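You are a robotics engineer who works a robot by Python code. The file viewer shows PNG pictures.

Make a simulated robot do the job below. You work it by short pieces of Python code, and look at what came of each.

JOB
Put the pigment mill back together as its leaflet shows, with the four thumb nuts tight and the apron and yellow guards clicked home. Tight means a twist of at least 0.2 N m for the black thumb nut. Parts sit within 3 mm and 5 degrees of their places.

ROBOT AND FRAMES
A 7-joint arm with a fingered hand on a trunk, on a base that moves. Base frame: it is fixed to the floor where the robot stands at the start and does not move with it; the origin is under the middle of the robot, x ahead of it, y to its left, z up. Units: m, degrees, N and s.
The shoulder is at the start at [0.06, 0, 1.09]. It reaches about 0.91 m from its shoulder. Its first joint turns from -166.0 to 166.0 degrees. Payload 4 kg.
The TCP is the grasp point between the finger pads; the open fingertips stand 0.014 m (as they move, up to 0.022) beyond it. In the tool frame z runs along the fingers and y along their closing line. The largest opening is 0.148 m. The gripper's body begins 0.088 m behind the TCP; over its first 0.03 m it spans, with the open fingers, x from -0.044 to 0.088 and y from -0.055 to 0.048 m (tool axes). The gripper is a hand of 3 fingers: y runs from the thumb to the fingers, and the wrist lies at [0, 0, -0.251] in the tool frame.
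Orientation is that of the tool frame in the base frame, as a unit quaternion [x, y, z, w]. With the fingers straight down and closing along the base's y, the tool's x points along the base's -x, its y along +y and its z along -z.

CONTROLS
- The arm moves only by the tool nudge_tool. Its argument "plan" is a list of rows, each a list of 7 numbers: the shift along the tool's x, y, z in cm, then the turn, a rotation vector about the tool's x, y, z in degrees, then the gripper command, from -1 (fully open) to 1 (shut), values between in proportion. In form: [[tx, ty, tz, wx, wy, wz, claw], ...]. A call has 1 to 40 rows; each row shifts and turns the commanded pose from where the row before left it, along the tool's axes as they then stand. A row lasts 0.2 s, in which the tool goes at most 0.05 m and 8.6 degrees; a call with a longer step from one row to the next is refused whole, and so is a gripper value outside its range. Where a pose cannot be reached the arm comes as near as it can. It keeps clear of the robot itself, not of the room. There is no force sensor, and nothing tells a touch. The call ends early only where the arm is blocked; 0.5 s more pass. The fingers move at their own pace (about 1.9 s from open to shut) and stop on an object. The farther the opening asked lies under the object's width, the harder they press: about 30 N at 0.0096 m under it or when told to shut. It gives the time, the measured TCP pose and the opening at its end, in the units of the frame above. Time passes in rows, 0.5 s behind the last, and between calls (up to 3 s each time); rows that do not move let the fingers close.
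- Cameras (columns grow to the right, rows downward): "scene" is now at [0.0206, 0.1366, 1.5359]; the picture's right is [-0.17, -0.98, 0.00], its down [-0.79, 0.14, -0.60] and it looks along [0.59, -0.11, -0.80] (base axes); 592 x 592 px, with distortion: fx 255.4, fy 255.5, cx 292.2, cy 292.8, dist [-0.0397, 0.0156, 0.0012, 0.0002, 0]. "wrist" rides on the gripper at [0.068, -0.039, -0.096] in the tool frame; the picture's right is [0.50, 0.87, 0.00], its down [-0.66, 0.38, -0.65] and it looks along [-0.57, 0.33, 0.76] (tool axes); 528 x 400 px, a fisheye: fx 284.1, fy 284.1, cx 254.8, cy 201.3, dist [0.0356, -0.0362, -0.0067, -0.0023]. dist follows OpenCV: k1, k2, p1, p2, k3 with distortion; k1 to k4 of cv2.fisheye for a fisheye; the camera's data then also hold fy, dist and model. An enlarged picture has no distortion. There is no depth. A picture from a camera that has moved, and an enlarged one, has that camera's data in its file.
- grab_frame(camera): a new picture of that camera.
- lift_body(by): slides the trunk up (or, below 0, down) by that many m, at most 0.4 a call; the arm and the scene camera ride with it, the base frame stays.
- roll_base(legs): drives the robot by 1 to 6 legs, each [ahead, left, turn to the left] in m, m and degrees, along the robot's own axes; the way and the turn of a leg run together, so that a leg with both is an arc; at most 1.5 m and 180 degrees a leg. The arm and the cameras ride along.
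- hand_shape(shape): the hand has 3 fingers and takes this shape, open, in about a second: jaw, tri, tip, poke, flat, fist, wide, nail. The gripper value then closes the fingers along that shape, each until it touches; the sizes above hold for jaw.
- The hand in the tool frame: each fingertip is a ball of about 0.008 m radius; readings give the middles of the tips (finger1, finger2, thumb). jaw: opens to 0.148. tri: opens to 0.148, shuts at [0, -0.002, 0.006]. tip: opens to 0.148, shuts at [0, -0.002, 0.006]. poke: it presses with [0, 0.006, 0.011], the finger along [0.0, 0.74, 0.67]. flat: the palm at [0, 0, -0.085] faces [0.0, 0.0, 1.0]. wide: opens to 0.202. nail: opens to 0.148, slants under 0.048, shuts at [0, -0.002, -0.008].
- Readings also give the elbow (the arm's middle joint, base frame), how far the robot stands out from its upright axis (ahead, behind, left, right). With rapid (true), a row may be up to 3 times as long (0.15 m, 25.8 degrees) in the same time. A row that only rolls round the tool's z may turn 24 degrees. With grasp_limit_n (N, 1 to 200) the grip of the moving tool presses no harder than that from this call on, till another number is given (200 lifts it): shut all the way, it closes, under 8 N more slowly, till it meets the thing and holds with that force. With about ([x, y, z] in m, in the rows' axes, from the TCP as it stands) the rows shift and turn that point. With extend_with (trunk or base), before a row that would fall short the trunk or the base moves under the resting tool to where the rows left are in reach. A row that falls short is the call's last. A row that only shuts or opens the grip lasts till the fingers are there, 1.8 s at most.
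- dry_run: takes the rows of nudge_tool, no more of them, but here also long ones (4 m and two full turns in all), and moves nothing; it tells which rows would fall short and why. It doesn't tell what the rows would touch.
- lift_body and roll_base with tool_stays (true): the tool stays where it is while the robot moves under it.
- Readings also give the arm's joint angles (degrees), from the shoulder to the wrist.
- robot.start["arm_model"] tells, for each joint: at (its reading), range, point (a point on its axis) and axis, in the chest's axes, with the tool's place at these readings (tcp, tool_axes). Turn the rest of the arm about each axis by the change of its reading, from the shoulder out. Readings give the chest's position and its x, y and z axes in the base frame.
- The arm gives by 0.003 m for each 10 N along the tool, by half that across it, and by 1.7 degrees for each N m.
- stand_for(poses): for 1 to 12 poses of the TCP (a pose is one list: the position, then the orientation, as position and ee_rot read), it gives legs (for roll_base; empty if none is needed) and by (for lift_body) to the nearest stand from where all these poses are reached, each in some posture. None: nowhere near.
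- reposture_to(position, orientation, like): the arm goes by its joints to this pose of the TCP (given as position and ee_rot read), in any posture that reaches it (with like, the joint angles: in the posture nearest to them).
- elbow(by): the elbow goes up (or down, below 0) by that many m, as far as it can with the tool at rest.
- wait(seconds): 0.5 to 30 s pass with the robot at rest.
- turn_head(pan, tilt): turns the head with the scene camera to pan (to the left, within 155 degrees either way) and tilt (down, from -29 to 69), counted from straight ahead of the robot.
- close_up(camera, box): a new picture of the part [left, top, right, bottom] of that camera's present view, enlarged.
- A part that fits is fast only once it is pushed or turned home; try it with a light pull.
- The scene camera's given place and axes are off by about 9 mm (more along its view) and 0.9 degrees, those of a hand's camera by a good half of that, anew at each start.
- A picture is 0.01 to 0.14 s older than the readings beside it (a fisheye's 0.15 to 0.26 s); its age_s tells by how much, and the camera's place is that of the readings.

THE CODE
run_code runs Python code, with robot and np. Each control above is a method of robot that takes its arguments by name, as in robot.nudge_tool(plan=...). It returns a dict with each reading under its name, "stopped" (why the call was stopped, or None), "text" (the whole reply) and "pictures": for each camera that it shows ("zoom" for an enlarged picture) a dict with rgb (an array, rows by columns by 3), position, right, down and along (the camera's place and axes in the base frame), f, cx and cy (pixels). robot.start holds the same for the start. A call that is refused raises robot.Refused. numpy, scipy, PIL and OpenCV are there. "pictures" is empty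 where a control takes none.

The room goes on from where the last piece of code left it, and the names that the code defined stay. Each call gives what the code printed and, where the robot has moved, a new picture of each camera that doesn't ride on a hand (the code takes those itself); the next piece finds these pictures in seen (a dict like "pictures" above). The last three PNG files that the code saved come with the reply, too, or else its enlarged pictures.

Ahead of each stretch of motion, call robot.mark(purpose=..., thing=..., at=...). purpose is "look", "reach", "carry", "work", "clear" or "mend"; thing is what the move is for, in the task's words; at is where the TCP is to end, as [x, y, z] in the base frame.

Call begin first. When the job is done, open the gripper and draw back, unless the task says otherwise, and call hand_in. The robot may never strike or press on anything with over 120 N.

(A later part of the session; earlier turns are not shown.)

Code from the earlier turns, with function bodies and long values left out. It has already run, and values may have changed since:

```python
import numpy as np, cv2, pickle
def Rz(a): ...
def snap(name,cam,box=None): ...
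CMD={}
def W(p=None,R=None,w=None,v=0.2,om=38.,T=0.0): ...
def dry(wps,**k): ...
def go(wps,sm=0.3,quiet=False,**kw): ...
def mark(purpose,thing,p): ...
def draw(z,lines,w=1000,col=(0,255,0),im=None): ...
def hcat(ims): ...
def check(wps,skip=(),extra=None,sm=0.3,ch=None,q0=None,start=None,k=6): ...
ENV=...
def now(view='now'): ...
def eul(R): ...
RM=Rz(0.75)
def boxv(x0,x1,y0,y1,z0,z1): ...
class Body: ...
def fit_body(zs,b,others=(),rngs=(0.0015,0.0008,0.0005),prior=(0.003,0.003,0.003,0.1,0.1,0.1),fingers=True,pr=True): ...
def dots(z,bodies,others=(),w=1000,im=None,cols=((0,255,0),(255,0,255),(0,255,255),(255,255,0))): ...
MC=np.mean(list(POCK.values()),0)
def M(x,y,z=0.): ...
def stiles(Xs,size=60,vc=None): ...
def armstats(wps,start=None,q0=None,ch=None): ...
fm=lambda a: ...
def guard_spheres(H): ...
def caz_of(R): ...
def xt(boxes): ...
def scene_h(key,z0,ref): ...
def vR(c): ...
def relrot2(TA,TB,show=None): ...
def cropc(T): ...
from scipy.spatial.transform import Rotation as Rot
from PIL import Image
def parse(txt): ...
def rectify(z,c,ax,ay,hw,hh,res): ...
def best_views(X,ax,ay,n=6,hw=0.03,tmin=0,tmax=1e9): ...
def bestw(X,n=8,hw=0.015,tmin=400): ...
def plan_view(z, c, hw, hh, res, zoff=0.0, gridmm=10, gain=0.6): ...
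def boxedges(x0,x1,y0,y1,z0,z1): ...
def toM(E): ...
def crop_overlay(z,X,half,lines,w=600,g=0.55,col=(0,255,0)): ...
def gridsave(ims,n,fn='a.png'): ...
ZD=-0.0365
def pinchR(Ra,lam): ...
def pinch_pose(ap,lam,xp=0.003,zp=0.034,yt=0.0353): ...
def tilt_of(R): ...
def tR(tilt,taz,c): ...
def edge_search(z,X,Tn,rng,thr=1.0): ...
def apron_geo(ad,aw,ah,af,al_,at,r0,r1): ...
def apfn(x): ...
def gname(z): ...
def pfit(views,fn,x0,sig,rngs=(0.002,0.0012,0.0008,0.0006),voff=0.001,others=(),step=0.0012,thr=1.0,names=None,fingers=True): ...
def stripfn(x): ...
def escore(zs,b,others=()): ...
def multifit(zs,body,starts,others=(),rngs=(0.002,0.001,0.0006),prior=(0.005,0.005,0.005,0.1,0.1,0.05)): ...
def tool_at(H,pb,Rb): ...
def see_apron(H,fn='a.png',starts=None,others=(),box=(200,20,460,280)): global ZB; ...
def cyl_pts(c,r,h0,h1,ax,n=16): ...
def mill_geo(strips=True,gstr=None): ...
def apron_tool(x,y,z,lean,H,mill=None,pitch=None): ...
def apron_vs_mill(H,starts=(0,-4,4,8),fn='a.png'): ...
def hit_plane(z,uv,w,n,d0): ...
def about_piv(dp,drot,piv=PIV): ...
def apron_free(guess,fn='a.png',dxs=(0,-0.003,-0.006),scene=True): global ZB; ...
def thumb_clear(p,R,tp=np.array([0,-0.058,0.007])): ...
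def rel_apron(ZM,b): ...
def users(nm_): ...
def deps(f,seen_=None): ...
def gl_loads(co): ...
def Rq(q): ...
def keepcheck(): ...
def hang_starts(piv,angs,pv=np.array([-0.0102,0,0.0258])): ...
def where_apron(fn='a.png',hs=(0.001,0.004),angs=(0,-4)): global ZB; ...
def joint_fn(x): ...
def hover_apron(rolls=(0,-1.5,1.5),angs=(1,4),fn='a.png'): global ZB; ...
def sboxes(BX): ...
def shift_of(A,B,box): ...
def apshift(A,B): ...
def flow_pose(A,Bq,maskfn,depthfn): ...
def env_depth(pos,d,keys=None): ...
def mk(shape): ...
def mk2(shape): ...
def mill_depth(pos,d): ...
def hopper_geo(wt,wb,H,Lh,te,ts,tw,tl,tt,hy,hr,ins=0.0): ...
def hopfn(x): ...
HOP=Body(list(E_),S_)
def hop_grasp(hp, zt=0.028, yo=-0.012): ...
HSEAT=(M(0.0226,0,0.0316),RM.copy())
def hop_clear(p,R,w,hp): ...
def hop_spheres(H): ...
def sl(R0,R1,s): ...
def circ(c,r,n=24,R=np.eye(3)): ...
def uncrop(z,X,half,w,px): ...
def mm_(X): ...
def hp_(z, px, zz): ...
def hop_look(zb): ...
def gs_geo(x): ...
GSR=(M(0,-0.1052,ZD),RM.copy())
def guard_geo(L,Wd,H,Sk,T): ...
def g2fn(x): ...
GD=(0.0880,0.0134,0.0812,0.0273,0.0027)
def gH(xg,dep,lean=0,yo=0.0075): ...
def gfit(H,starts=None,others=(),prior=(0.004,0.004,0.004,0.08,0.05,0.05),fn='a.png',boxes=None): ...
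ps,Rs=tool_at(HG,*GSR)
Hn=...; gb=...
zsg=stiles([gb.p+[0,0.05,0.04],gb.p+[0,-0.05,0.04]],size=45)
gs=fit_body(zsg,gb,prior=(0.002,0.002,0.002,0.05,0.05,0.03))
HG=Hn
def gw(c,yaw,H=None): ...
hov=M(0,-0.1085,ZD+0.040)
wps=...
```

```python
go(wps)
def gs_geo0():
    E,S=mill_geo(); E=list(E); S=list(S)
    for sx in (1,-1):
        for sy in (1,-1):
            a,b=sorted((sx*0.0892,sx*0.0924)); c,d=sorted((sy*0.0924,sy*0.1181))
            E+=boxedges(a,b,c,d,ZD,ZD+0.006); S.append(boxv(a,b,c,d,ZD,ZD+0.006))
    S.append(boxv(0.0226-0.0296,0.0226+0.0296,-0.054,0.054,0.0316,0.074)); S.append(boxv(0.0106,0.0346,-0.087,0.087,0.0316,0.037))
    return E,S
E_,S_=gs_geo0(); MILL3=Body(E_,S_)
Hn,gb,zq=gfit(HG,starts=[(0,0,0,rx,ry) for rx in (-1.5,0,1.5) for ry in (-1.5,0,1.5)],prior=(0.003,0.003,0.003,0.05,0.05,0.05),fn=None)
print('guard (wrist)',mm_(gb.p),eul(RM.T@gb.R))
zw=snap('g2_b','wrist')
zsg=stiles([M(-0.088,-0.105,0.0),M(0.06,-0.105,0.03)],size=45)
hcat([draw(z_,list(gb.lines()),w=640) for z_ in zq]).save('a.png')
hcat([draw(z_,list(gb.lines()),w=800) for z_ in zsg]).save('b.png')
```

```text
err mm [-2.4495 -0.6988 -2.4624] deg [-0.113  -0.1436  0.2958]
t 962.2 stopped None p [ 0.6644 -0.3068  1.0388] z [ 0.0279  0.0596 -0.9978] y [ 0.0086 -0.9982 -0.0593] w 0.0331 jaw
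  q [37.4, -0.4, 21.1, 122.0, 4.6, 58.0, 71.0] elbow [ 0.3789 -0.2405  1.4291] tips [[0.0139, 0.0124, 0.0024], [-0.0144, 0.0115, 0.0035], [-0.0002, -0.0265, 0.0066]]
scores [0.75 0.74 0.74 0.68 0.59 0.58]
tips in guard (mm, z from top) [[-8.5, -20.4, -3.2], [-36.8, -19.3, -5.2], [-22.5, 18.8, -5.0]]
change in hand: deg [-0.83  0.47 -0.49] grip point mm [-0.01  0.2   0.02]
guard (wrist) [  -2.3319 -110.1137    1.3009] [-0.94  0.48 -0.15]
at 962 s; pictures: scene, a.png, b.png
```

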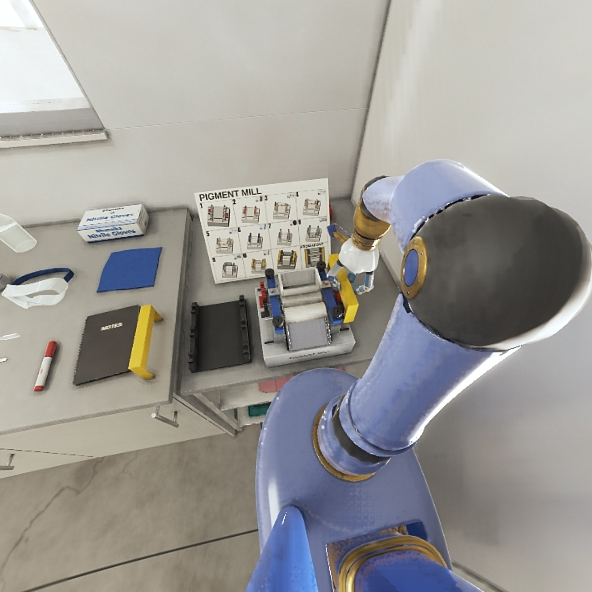

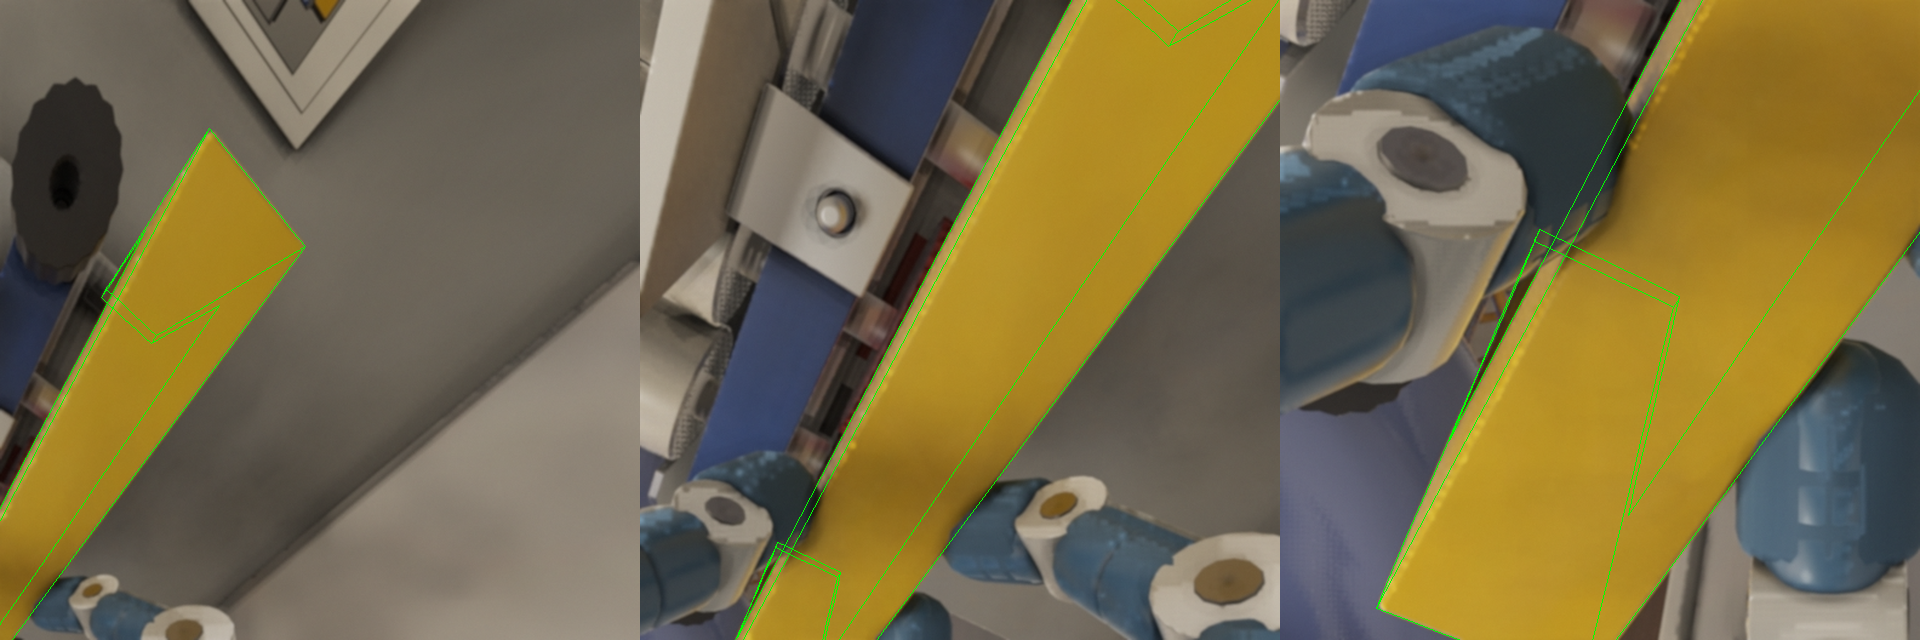

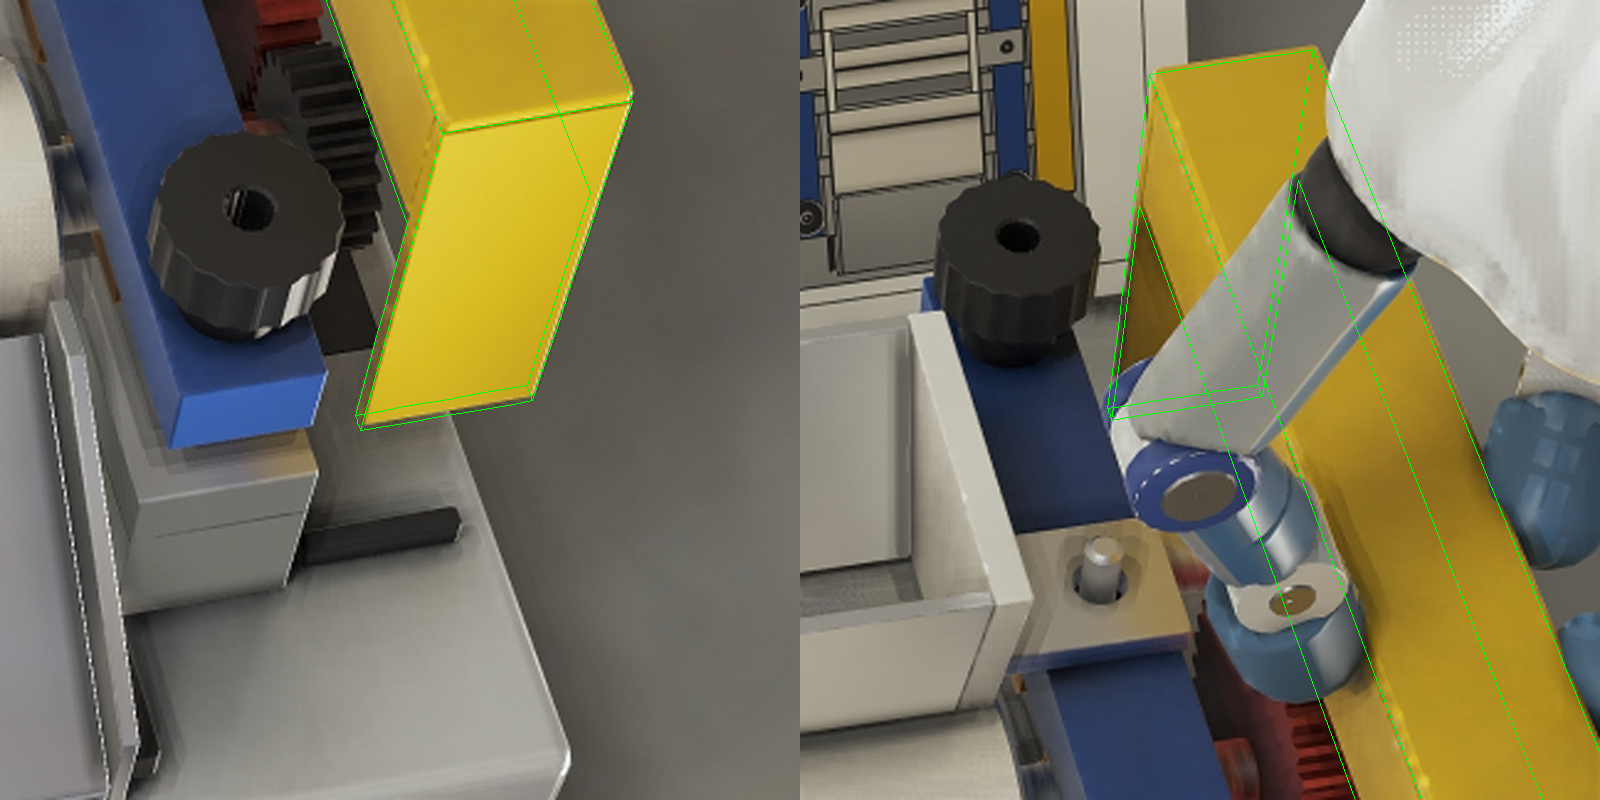

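```python
EM3,SM3=gs_geo0(); EM3=[MC+np.array(e)@RM.T for e in EM3]; SM3=[MC+np.array(s)@RM.T for s in SM3]
EG,SG_=guard_geo(*GD)
# hopper edges help the wrist view
hb_seat=fit_body(stiles([M(0.0226,0.06,0.04),M(0.0226,-0.06,0.04)],size=45),HOP.at(*HSEAT),prior=(0.001,0.003,0.0005,0.005,0.005,0.02))
def gpose(x,flip=0):
    return M(x[0],x[1],x[2]),RM@Rot.from_euler('xyz',x[3:6],degrees=True).as_matrix()@Rz(flip)
def gj_fn(x):
    p,R=gpose(x)
    return EM3+[p+e@R.T for e in EG],SM3+[p+s@R.T for s in SG_]
def gjoint(b,views,rngs=(0.0015,0.001,0.0007,0.0005),flip=0,fn='a.png',w=640):
    e=Rot.from_matrix(RM.T@b.R@Rz(-flip)).as_euler('xyz',degrees=True)
    x,o=pfit(views,gj_fn,np.r_[mm_(b.p)/1000,e],[0.002,0.002,0.002,1.5,1.5,1.0],rngs=rngs,voff=0.0015,names=['x','y','z','rx','ry','rz'])
    p,R=gpose(x)
    for s in (-1,1): print(' foot',s,mm_(p+R@np.array([s*GD[0],0,0])).round(1)-[s*88.0,0,ZD*1000],' top',mm_(p+R@np.array([s*GD[0],0,GD[2]])).round(1)-[s*88.0,0,(ZD+GD[2])*1000])
    E,S=gj_fn(x)
    if fn:
        ims=[np.array(dots(z_,[Body([e+o[gname(z_)] for e in E],[s+o[gname(z_)] for s in S])],w=w)) for z_ in views]
        gridsave(ims,3,fn)
    return x,o
xj,oj=gjoint(gb,list(zq)+list(zsg))
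```

```text
fit: n [429, 336] moved mm [ 0.11  0.29 -0.53] deg [-0.11  0.03 -0.52] sd [0.1  0.03 0.13] [0.04 0.04 0.03] cost 0.25
n [504, 809, 210, 728, 277] med res mm 0.14
x=-0.0015(0.0001) y=-0.1108(0.0001) z=0.0029(0.0002) rx=-1.0670(0.0646) ry=0.1261(0.0842) rz=-0.1466(0.0226)
{'s962.2': [0.4, 0.1, -1.6], 'w962.2': [-0.9, 0.5, -1.6]}
 foot -1 [  -1.5 -110.5   39.6]  top [  -1.4 -109.    39.6]
 foot 1 [  -1.5 -111.    39.2]  top [  -1.4 -109.5   39.2]
at 962 s; pictures: a.png
```

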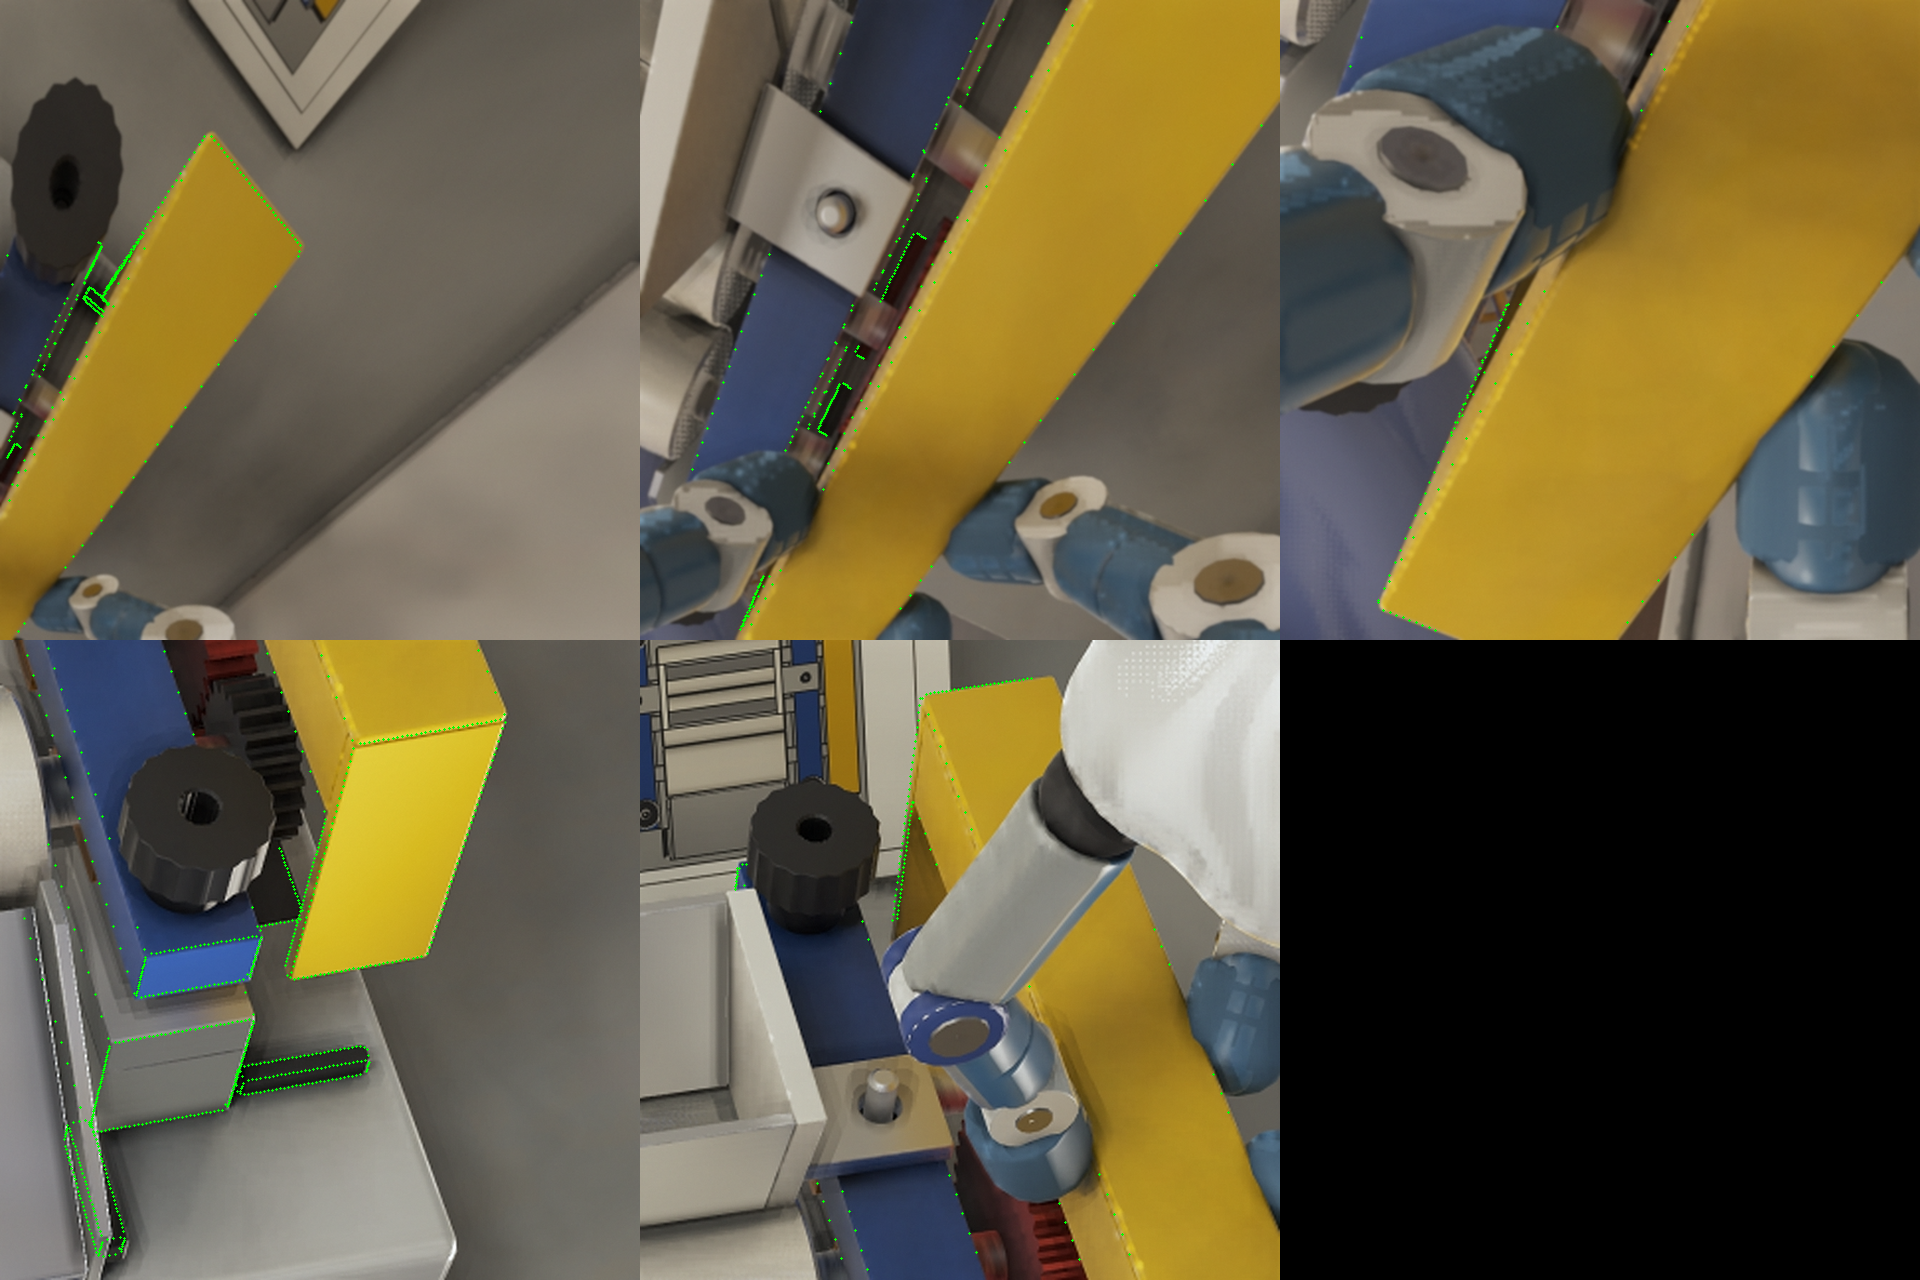

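```python
HG=Hn; piv=HG[0]
pa,Ra=about_piv((1.4,5.4,-8),(1.05,-0.13,0.15),piv)
pb_,Rb_=about_piv((1.4,5.4,-30.5),(1.05,-0.13,0.15),piv)
go([W(pa,Ra,v=0.035),W(pb_,Rb_,v=0.045),W(T=0.4)])
def glook(side,H,zb,flip=0,boxes=None):
    Hn,gb,zq=gfit(H,starts=[(0,0,0,rx,ry) for rx in (-1,0,1) for ry in (-1,0,1)],prior=(0.002,0.002,0.002,0.03,0.03,0.03),fn=None,boxes=boxes,others=[MILL3.at(MC,RM)])
    zsg=stiles([M(-0.088,side*0.105,zb+ZD+0.03),M(0.06,side*0.105,0.03)],size=45)+stiles([M(-0.088,side*0.105,ZD+0.004)],size=22)
    x,o=gjoint(gb,list(zq)+list(zsg),flip=flip)
    Image.fromarray(zsg[-1]['rgb']).resize((900,900),Image.LANCZOS).save('b.png')
    return Hn,x,zq,zsg
Hn,xj,zq,zsg=glook(-1,HG,0.009)
```

```text
err mm [-0.6617 -0.9933 -1.1735] deg [-0.128  -0.0169  0.1591]
t 963.9 stopped None p [ 0.6673 -0.3032  1.0094] z [ 0.0276  0.0776 -0.9966] y [ 0.0089 -0.997  -0.0774] w 0.0331 jaw
  q [36.8, 2.5, 21.0, 125.0, 4.8, 52.4, 71.0] elbow [ 0.3912 -0.2504  1.4255] tips [[0.0139, 0.0124, 0.0024], [-0.0144, 0.0115, 0.0035], [-0.0002, -0.0265, 0.0066]]
scores [0.75 0.75 0.75 0.75 0.74 0.68]
tips in guard (mm, z from top) [[-8.3, -20.4, -3.2], [-36.6, -19.3, -5.1], [-22.2, 18.8, -5.0]]
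change in hand: deg [ 0.2  -0.21  0.07] grip point mm [-0.23 -0.01  0.02]
n [471, 649, 233, 773, 181, 618] med res mm 0.13
x=-0.0006(0.0001) y=-0.1056(0.0001) z=-0.0267(0.0002) rx=0.2391(0.0622) ry=0.0106(0.0694) rz=-0.1325(0.0223)
{'s963.9': [0.8, -0.2, -2.6], 'w963.9': [0.7, 1.1, -1.5]}
 foot -1 [  -0.6 -105.4    9.8]  top [  -0.6 -105.7    9.8]
 foot 1 [  -0.6 -105.8    9.7]  top [  -0.6 -106.1    9.7]
at 964 s; pictures: scene, a.png, b.png
```

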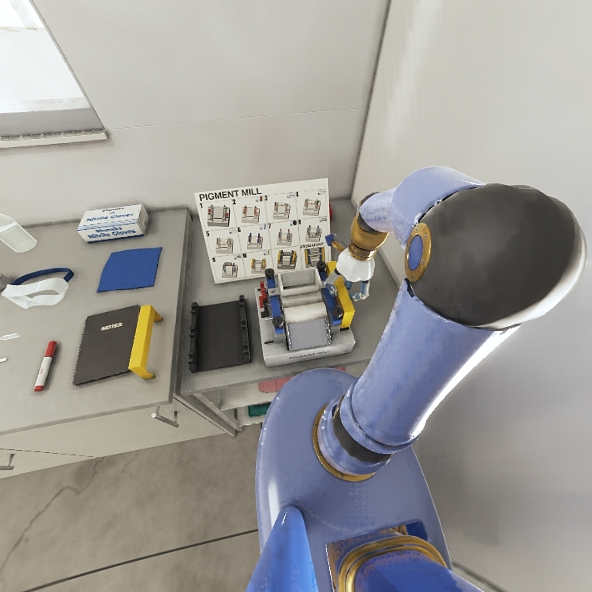

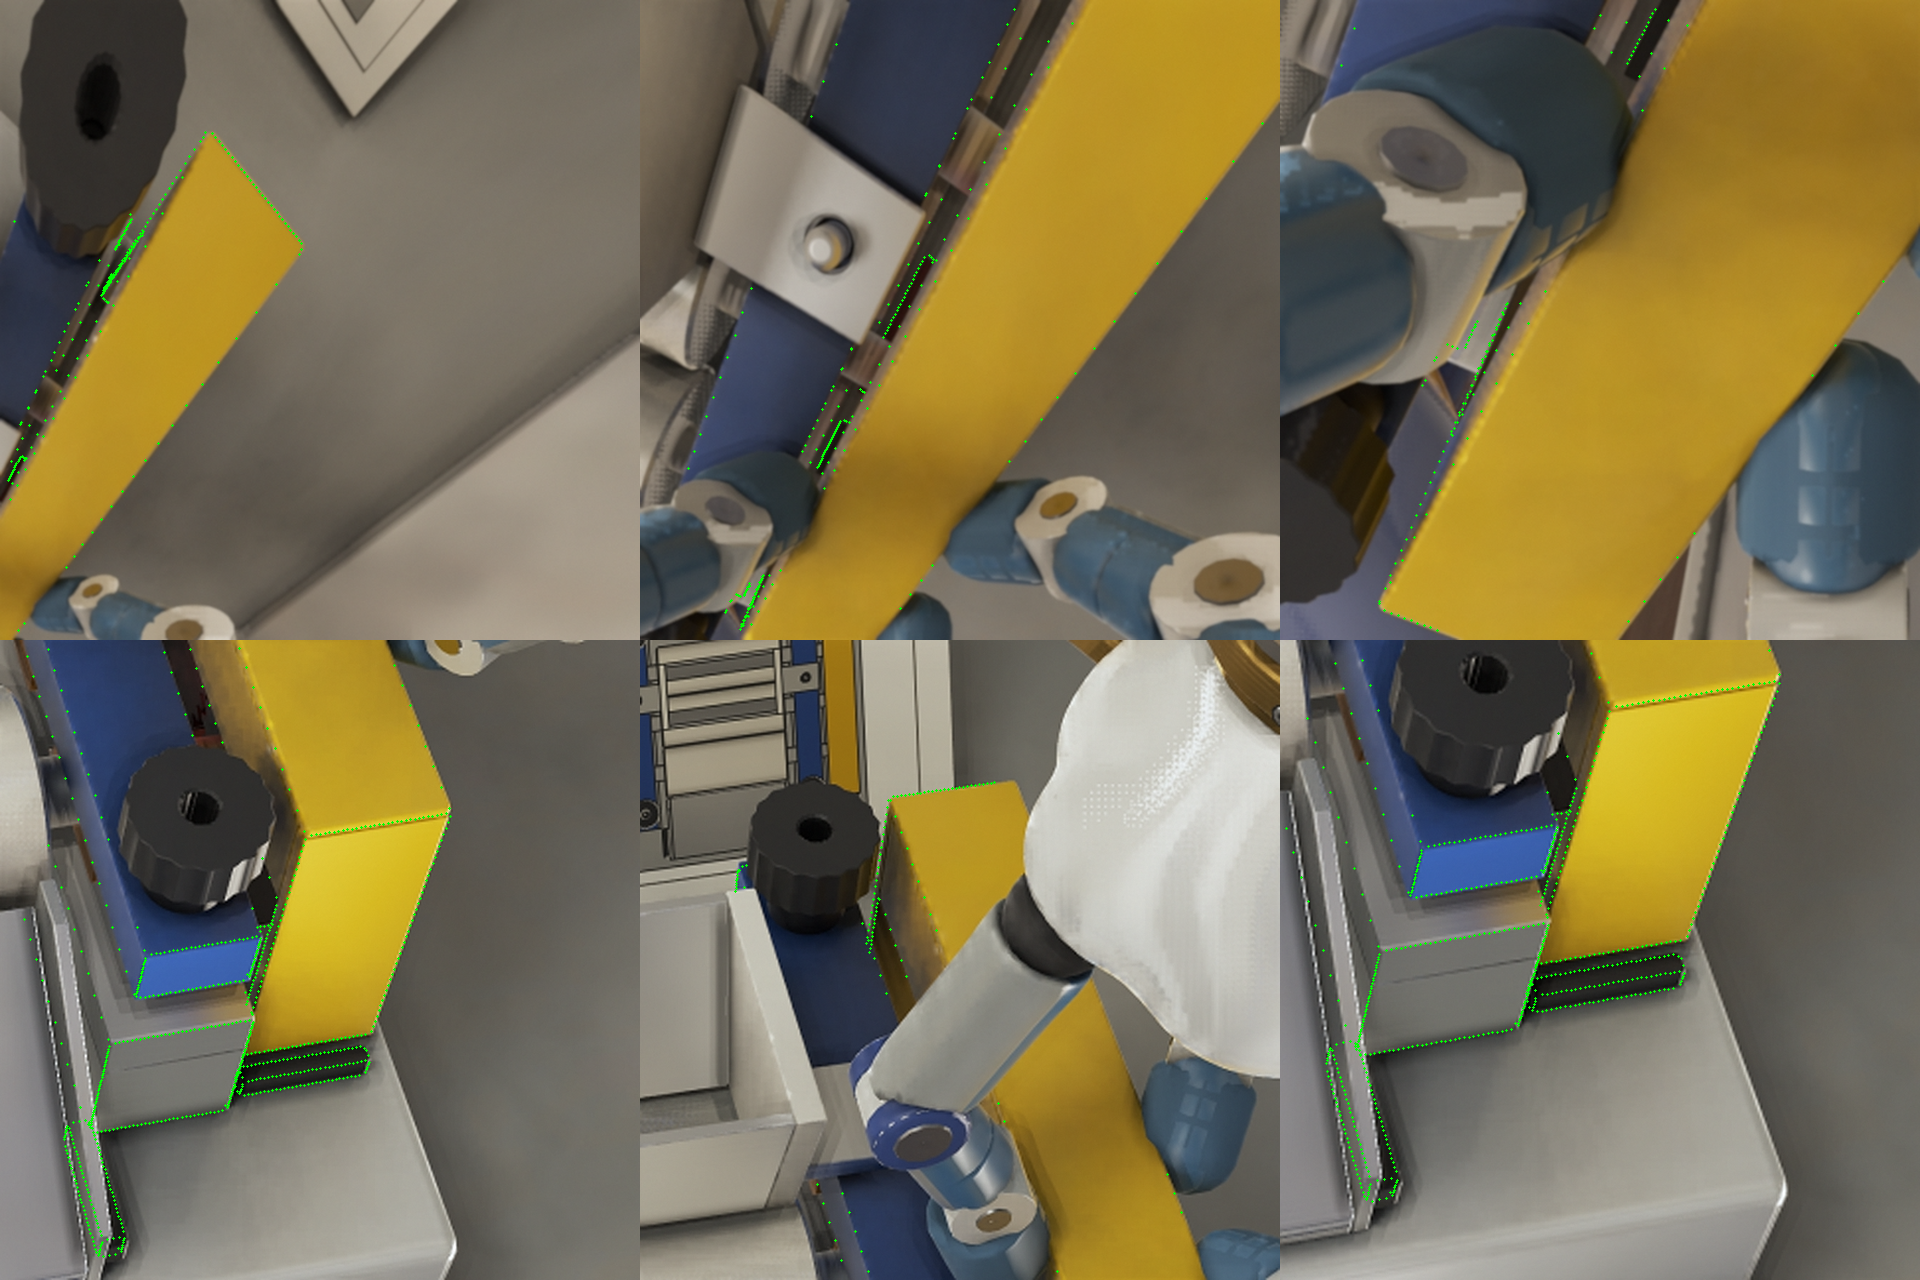

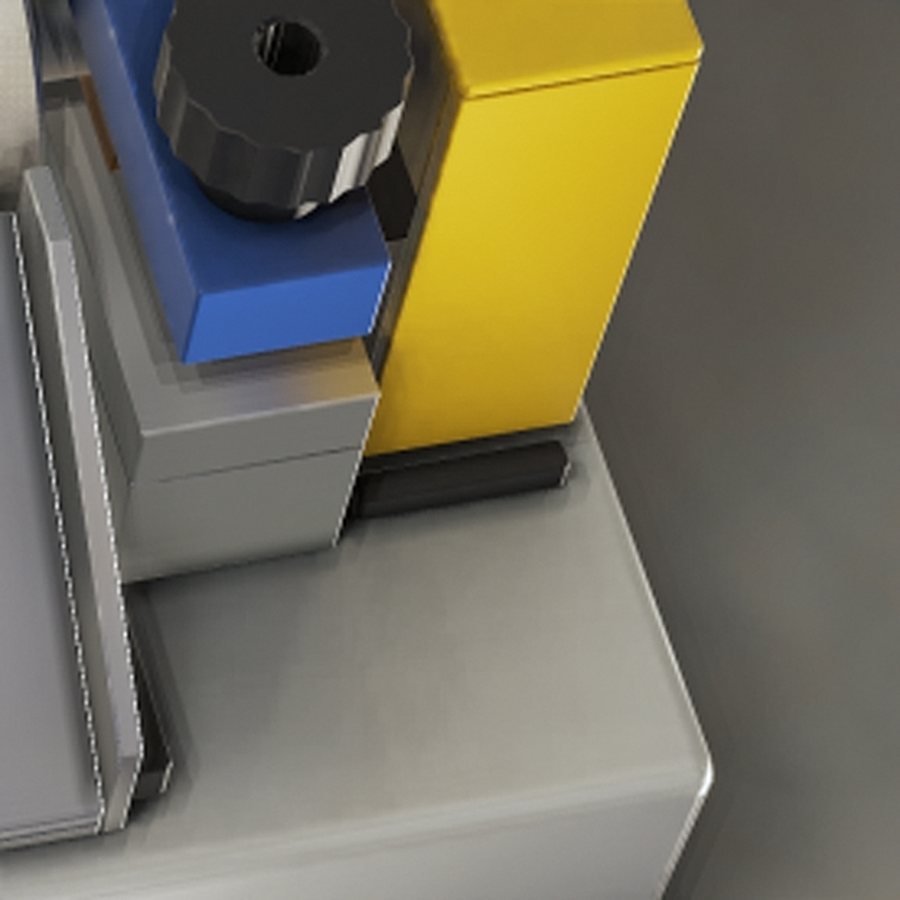

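```python
HG=Hn; piv=HG[0]
HINT=(0.0226,-0.075)
zp=zq[1]; px=np.array([820-640,247])/640*zp['rgb'].shape[1]
p_,R_=now(zp['name']); print('pin top by wrist',mm_(hp_(zp,px,M(0,0,0.0454)[2]-0.0015)),'guard by wrist',mm_(p_+R_@HG[0]))
pb_,Rb_=about_piv((0.5,0.3,-7.3),(-0.15,0,0.1),piv)
go([W(pb_,Rb_,v=0.02),W(T=0.4)])
Hn,xj,zq,zsg=glook(-1,HG,0.003)
```

```text
pin top by wrist [ 23.0148 -73.535   43.9   ] guard by wrist [   0.0181 -104.5158  -28.3074]
err mm [-2.8927 -0.4083 -0.9959] deg [ 0.1359 -0.0259  0.0602]
t 965.2 stopped None p [ 0.6656 -0.3022  1.0023] z [ 0.0278  0.0796 -0.9964] y [ 0.0089 -0.9968 -0.0794] w 0.0331 jaw
  q [36.6, 3.2, 21.1, 125.7, 4.6, 51.1, 71.3] elbow [ 0.3907 -0.2503  1.4251] tips [[0.0139, 0.0124, 0.0024], [-0.0144, 0.0115, 0.0035], [-0.0002, -0.0265, 0.0066]]
scores [0.78 0.78 0.78 0.78 0.78 0.78]
tips in guard (mm, z from top) [[-8.1, -20.4, -3.7], [-36.4, -19.4, -5.3], [-22.0, 18.7, -5.3]]
change in hand: deg [-0.07 -0.59 -0.03] grip point mm [-0.2   0.04  0.29]
n [441, 660, 263, 730, 163, 579] med res mm 0.12
x=0.0004(0.0001) y=-0.1046(0.0001) z=-0.0338(0.0002) rx=0.2197(0.0640) ry=-0.5108(0.0705) rz=-0.0676(0.0232)
{'s965.2': [0.5, 0.0, -2.1], 'w965.2': [-0.2, 0.4, -0.8]}
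 foot -1 [   0.4 -104.5    1.9]  top [  -0.3 -104.8    1.9]
 foot 1 [   0.4 -104.7    3.5]  top [  -0.3 -105.     3.5]
at 965 s; pictures: scene, a.png, b.png
```

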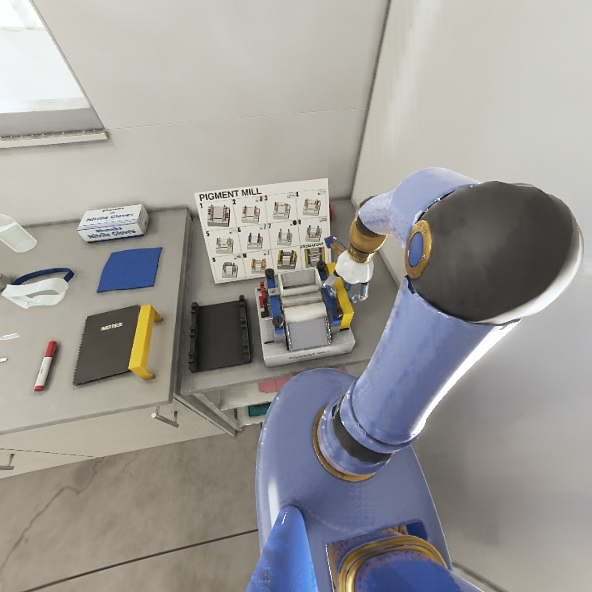

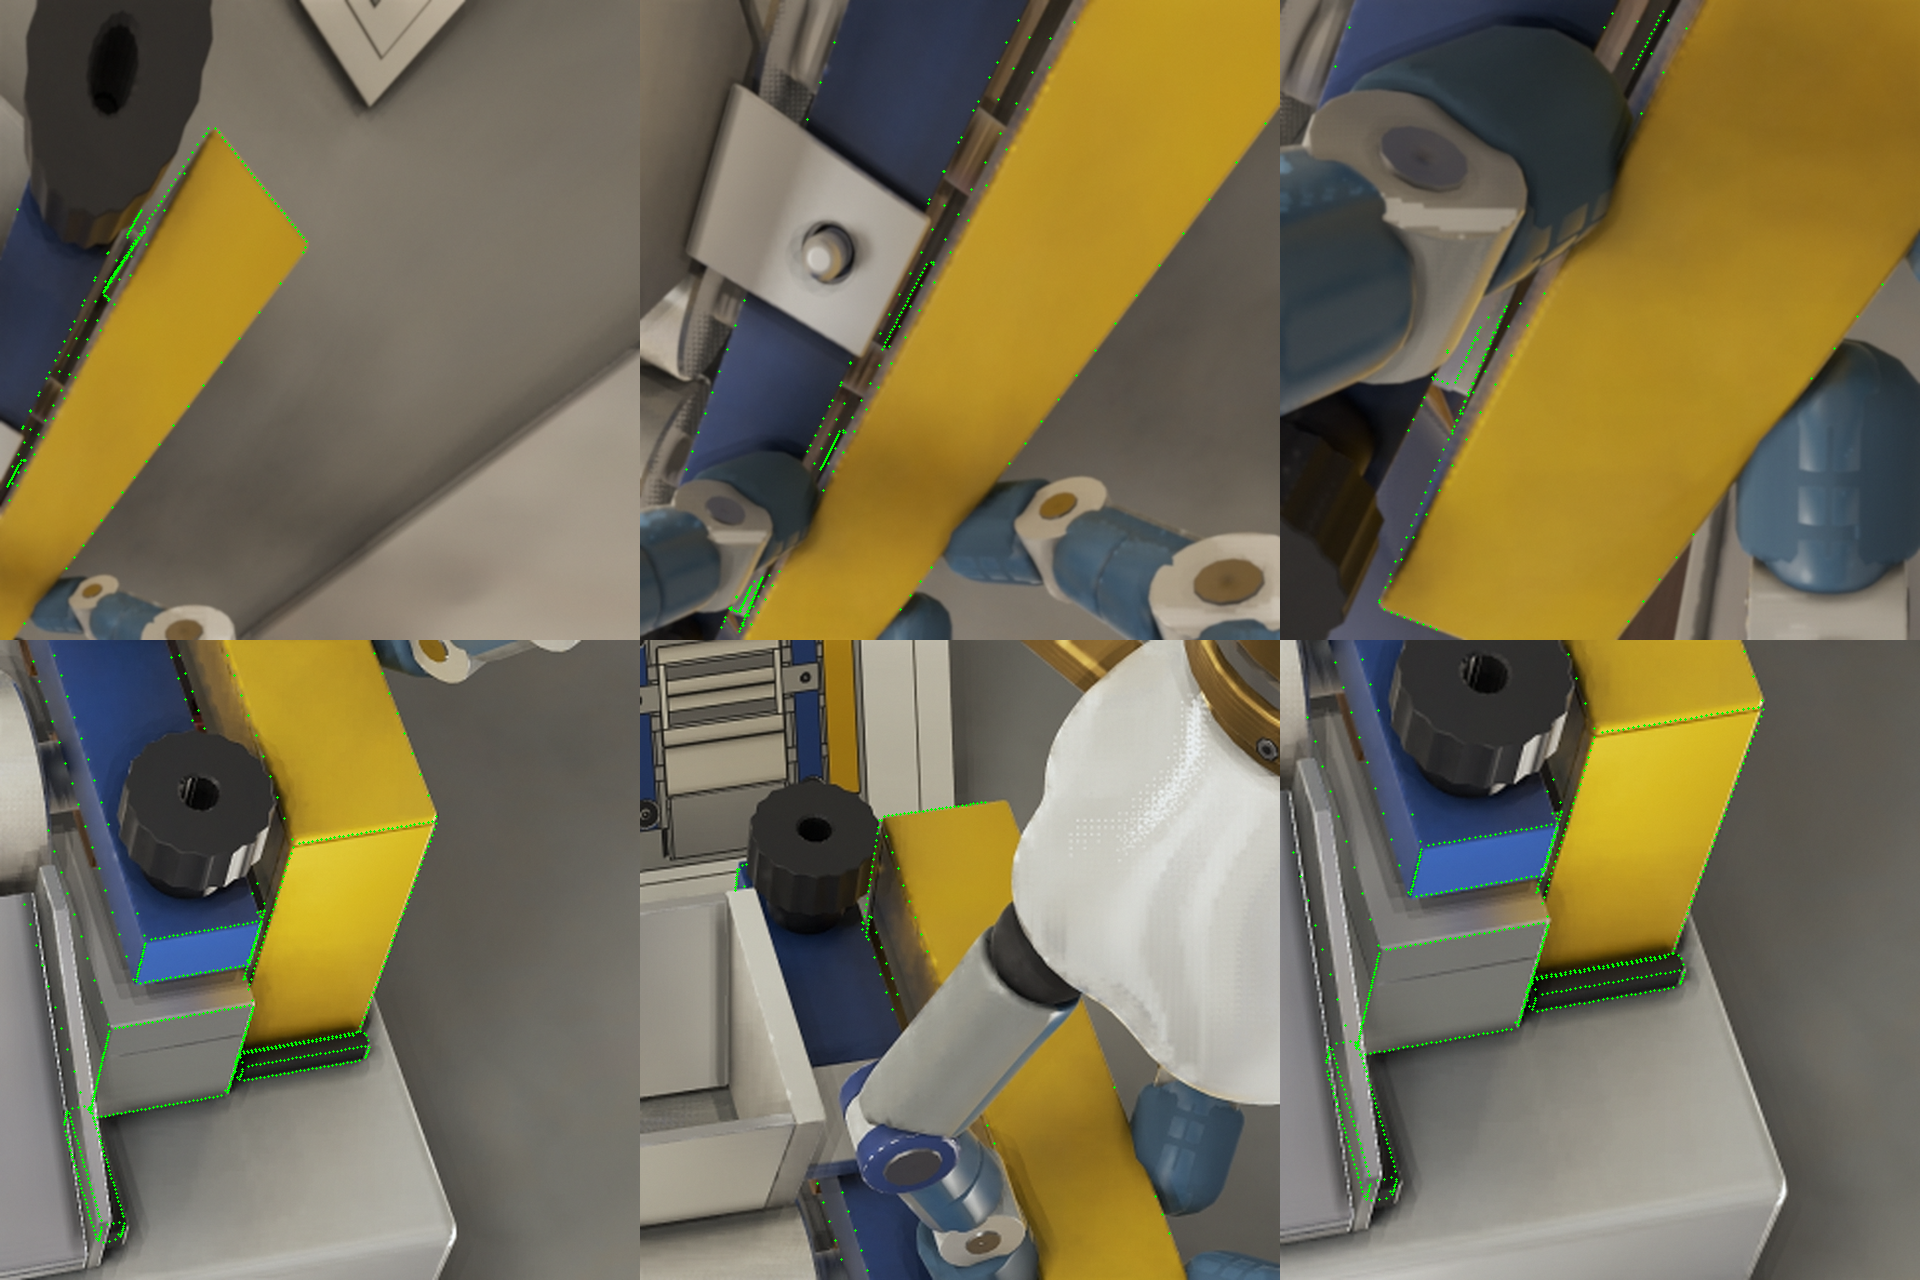

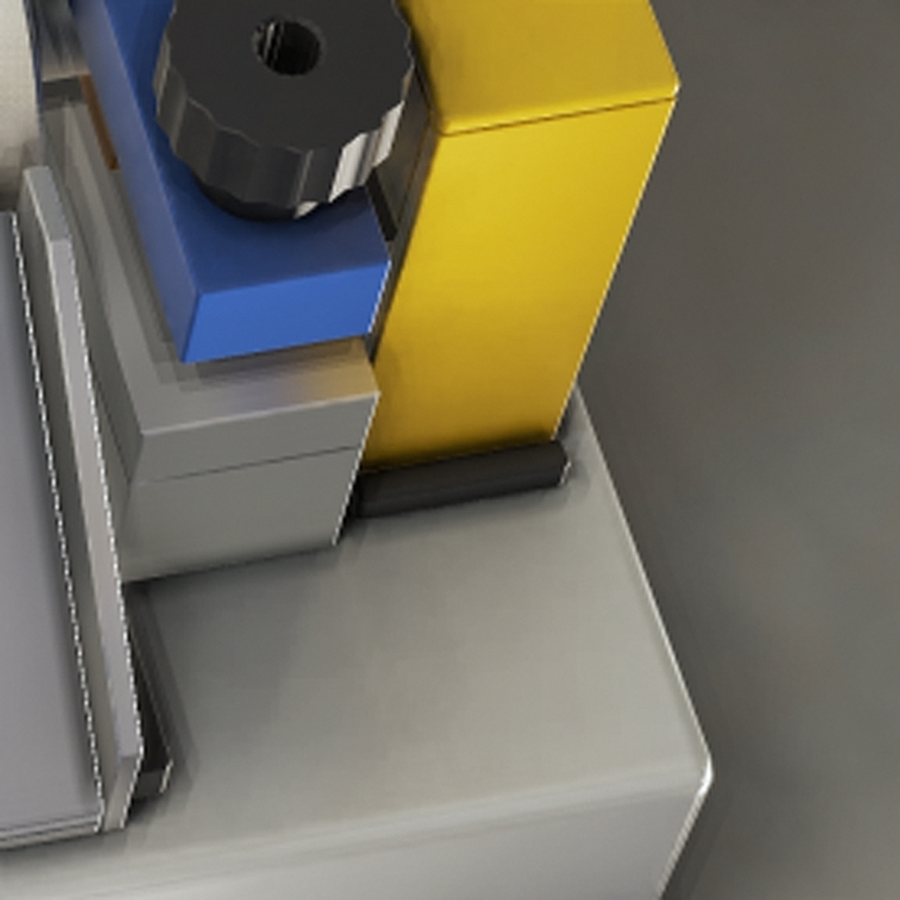

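```python
HGa=HG; HG=Hn
mark('work','yellow guard',CMD['p']-[0,0,0.004])
pb_,Rb_=about_piv((-0.1,-0.5,-3.0),(-0.1,0,0),piv)
go([W(pb_,Rb_,v=0.012),W(T=0.4)])
Hn,xj,zq,zsg=glook(-1,HG,0.0)
```

```text
err mm [-2.6646 -1.4018 -0.1106] deg [ 0.2339 -0.0287  0.1741]
t 966.3 stopped None p [ 0.6658 -0.3035  1.0002] z [ 0.0277  0.0796 -0.9964] y [ 0.0109 -0.9968 -0.0793] w 0.0332 jaw
  q [36.5, 3.5, 21.1, 125.7, 4.5, 50.8, 71.3] elbow [ 0.3944 -0.2543  1.4234] tips [[0.0139, 0.0124, 0.0024], [-0.0144, 0.0115, 0.0035], [-0.0002, -0.0265, 0.0066]]
scores [0.8 0.8 0.8 0.8 0.8 0.8]
tips in guard (mm, z from top) [[-7.8, -20.4, -4.1], [-36.0, -19.4, -5.7], [-21.7, 18.7, -5.6]]
change in hand: deg [-0.17  0.03 -0.05] grip point mm [-0.32  0.01  0.38]
n [382, 565, 244, 660, 131, 529] med res mm 0.14
x=-0.0019(0.0002) y=-0.1035(0.0001) z=-0.0337(0.0003) rx=0.0097(0.0673) ry=-0.3579(0.0836) rz=-0.0865(0.0254)
{'s966.3': [-0.4, 0.4, -0.3], 'w966.3': [1.5, -0.0, -3.0]}
 foot -1 [  -1.9 -103.4    2.3]  top [  -2.4 -103.4    2.3]
 foot 1 [  -1.9 -103.7    3.4]  top [  -2.4 -103.7    3.4]
at 967 s; pictures: scene, a.png, b.png
```

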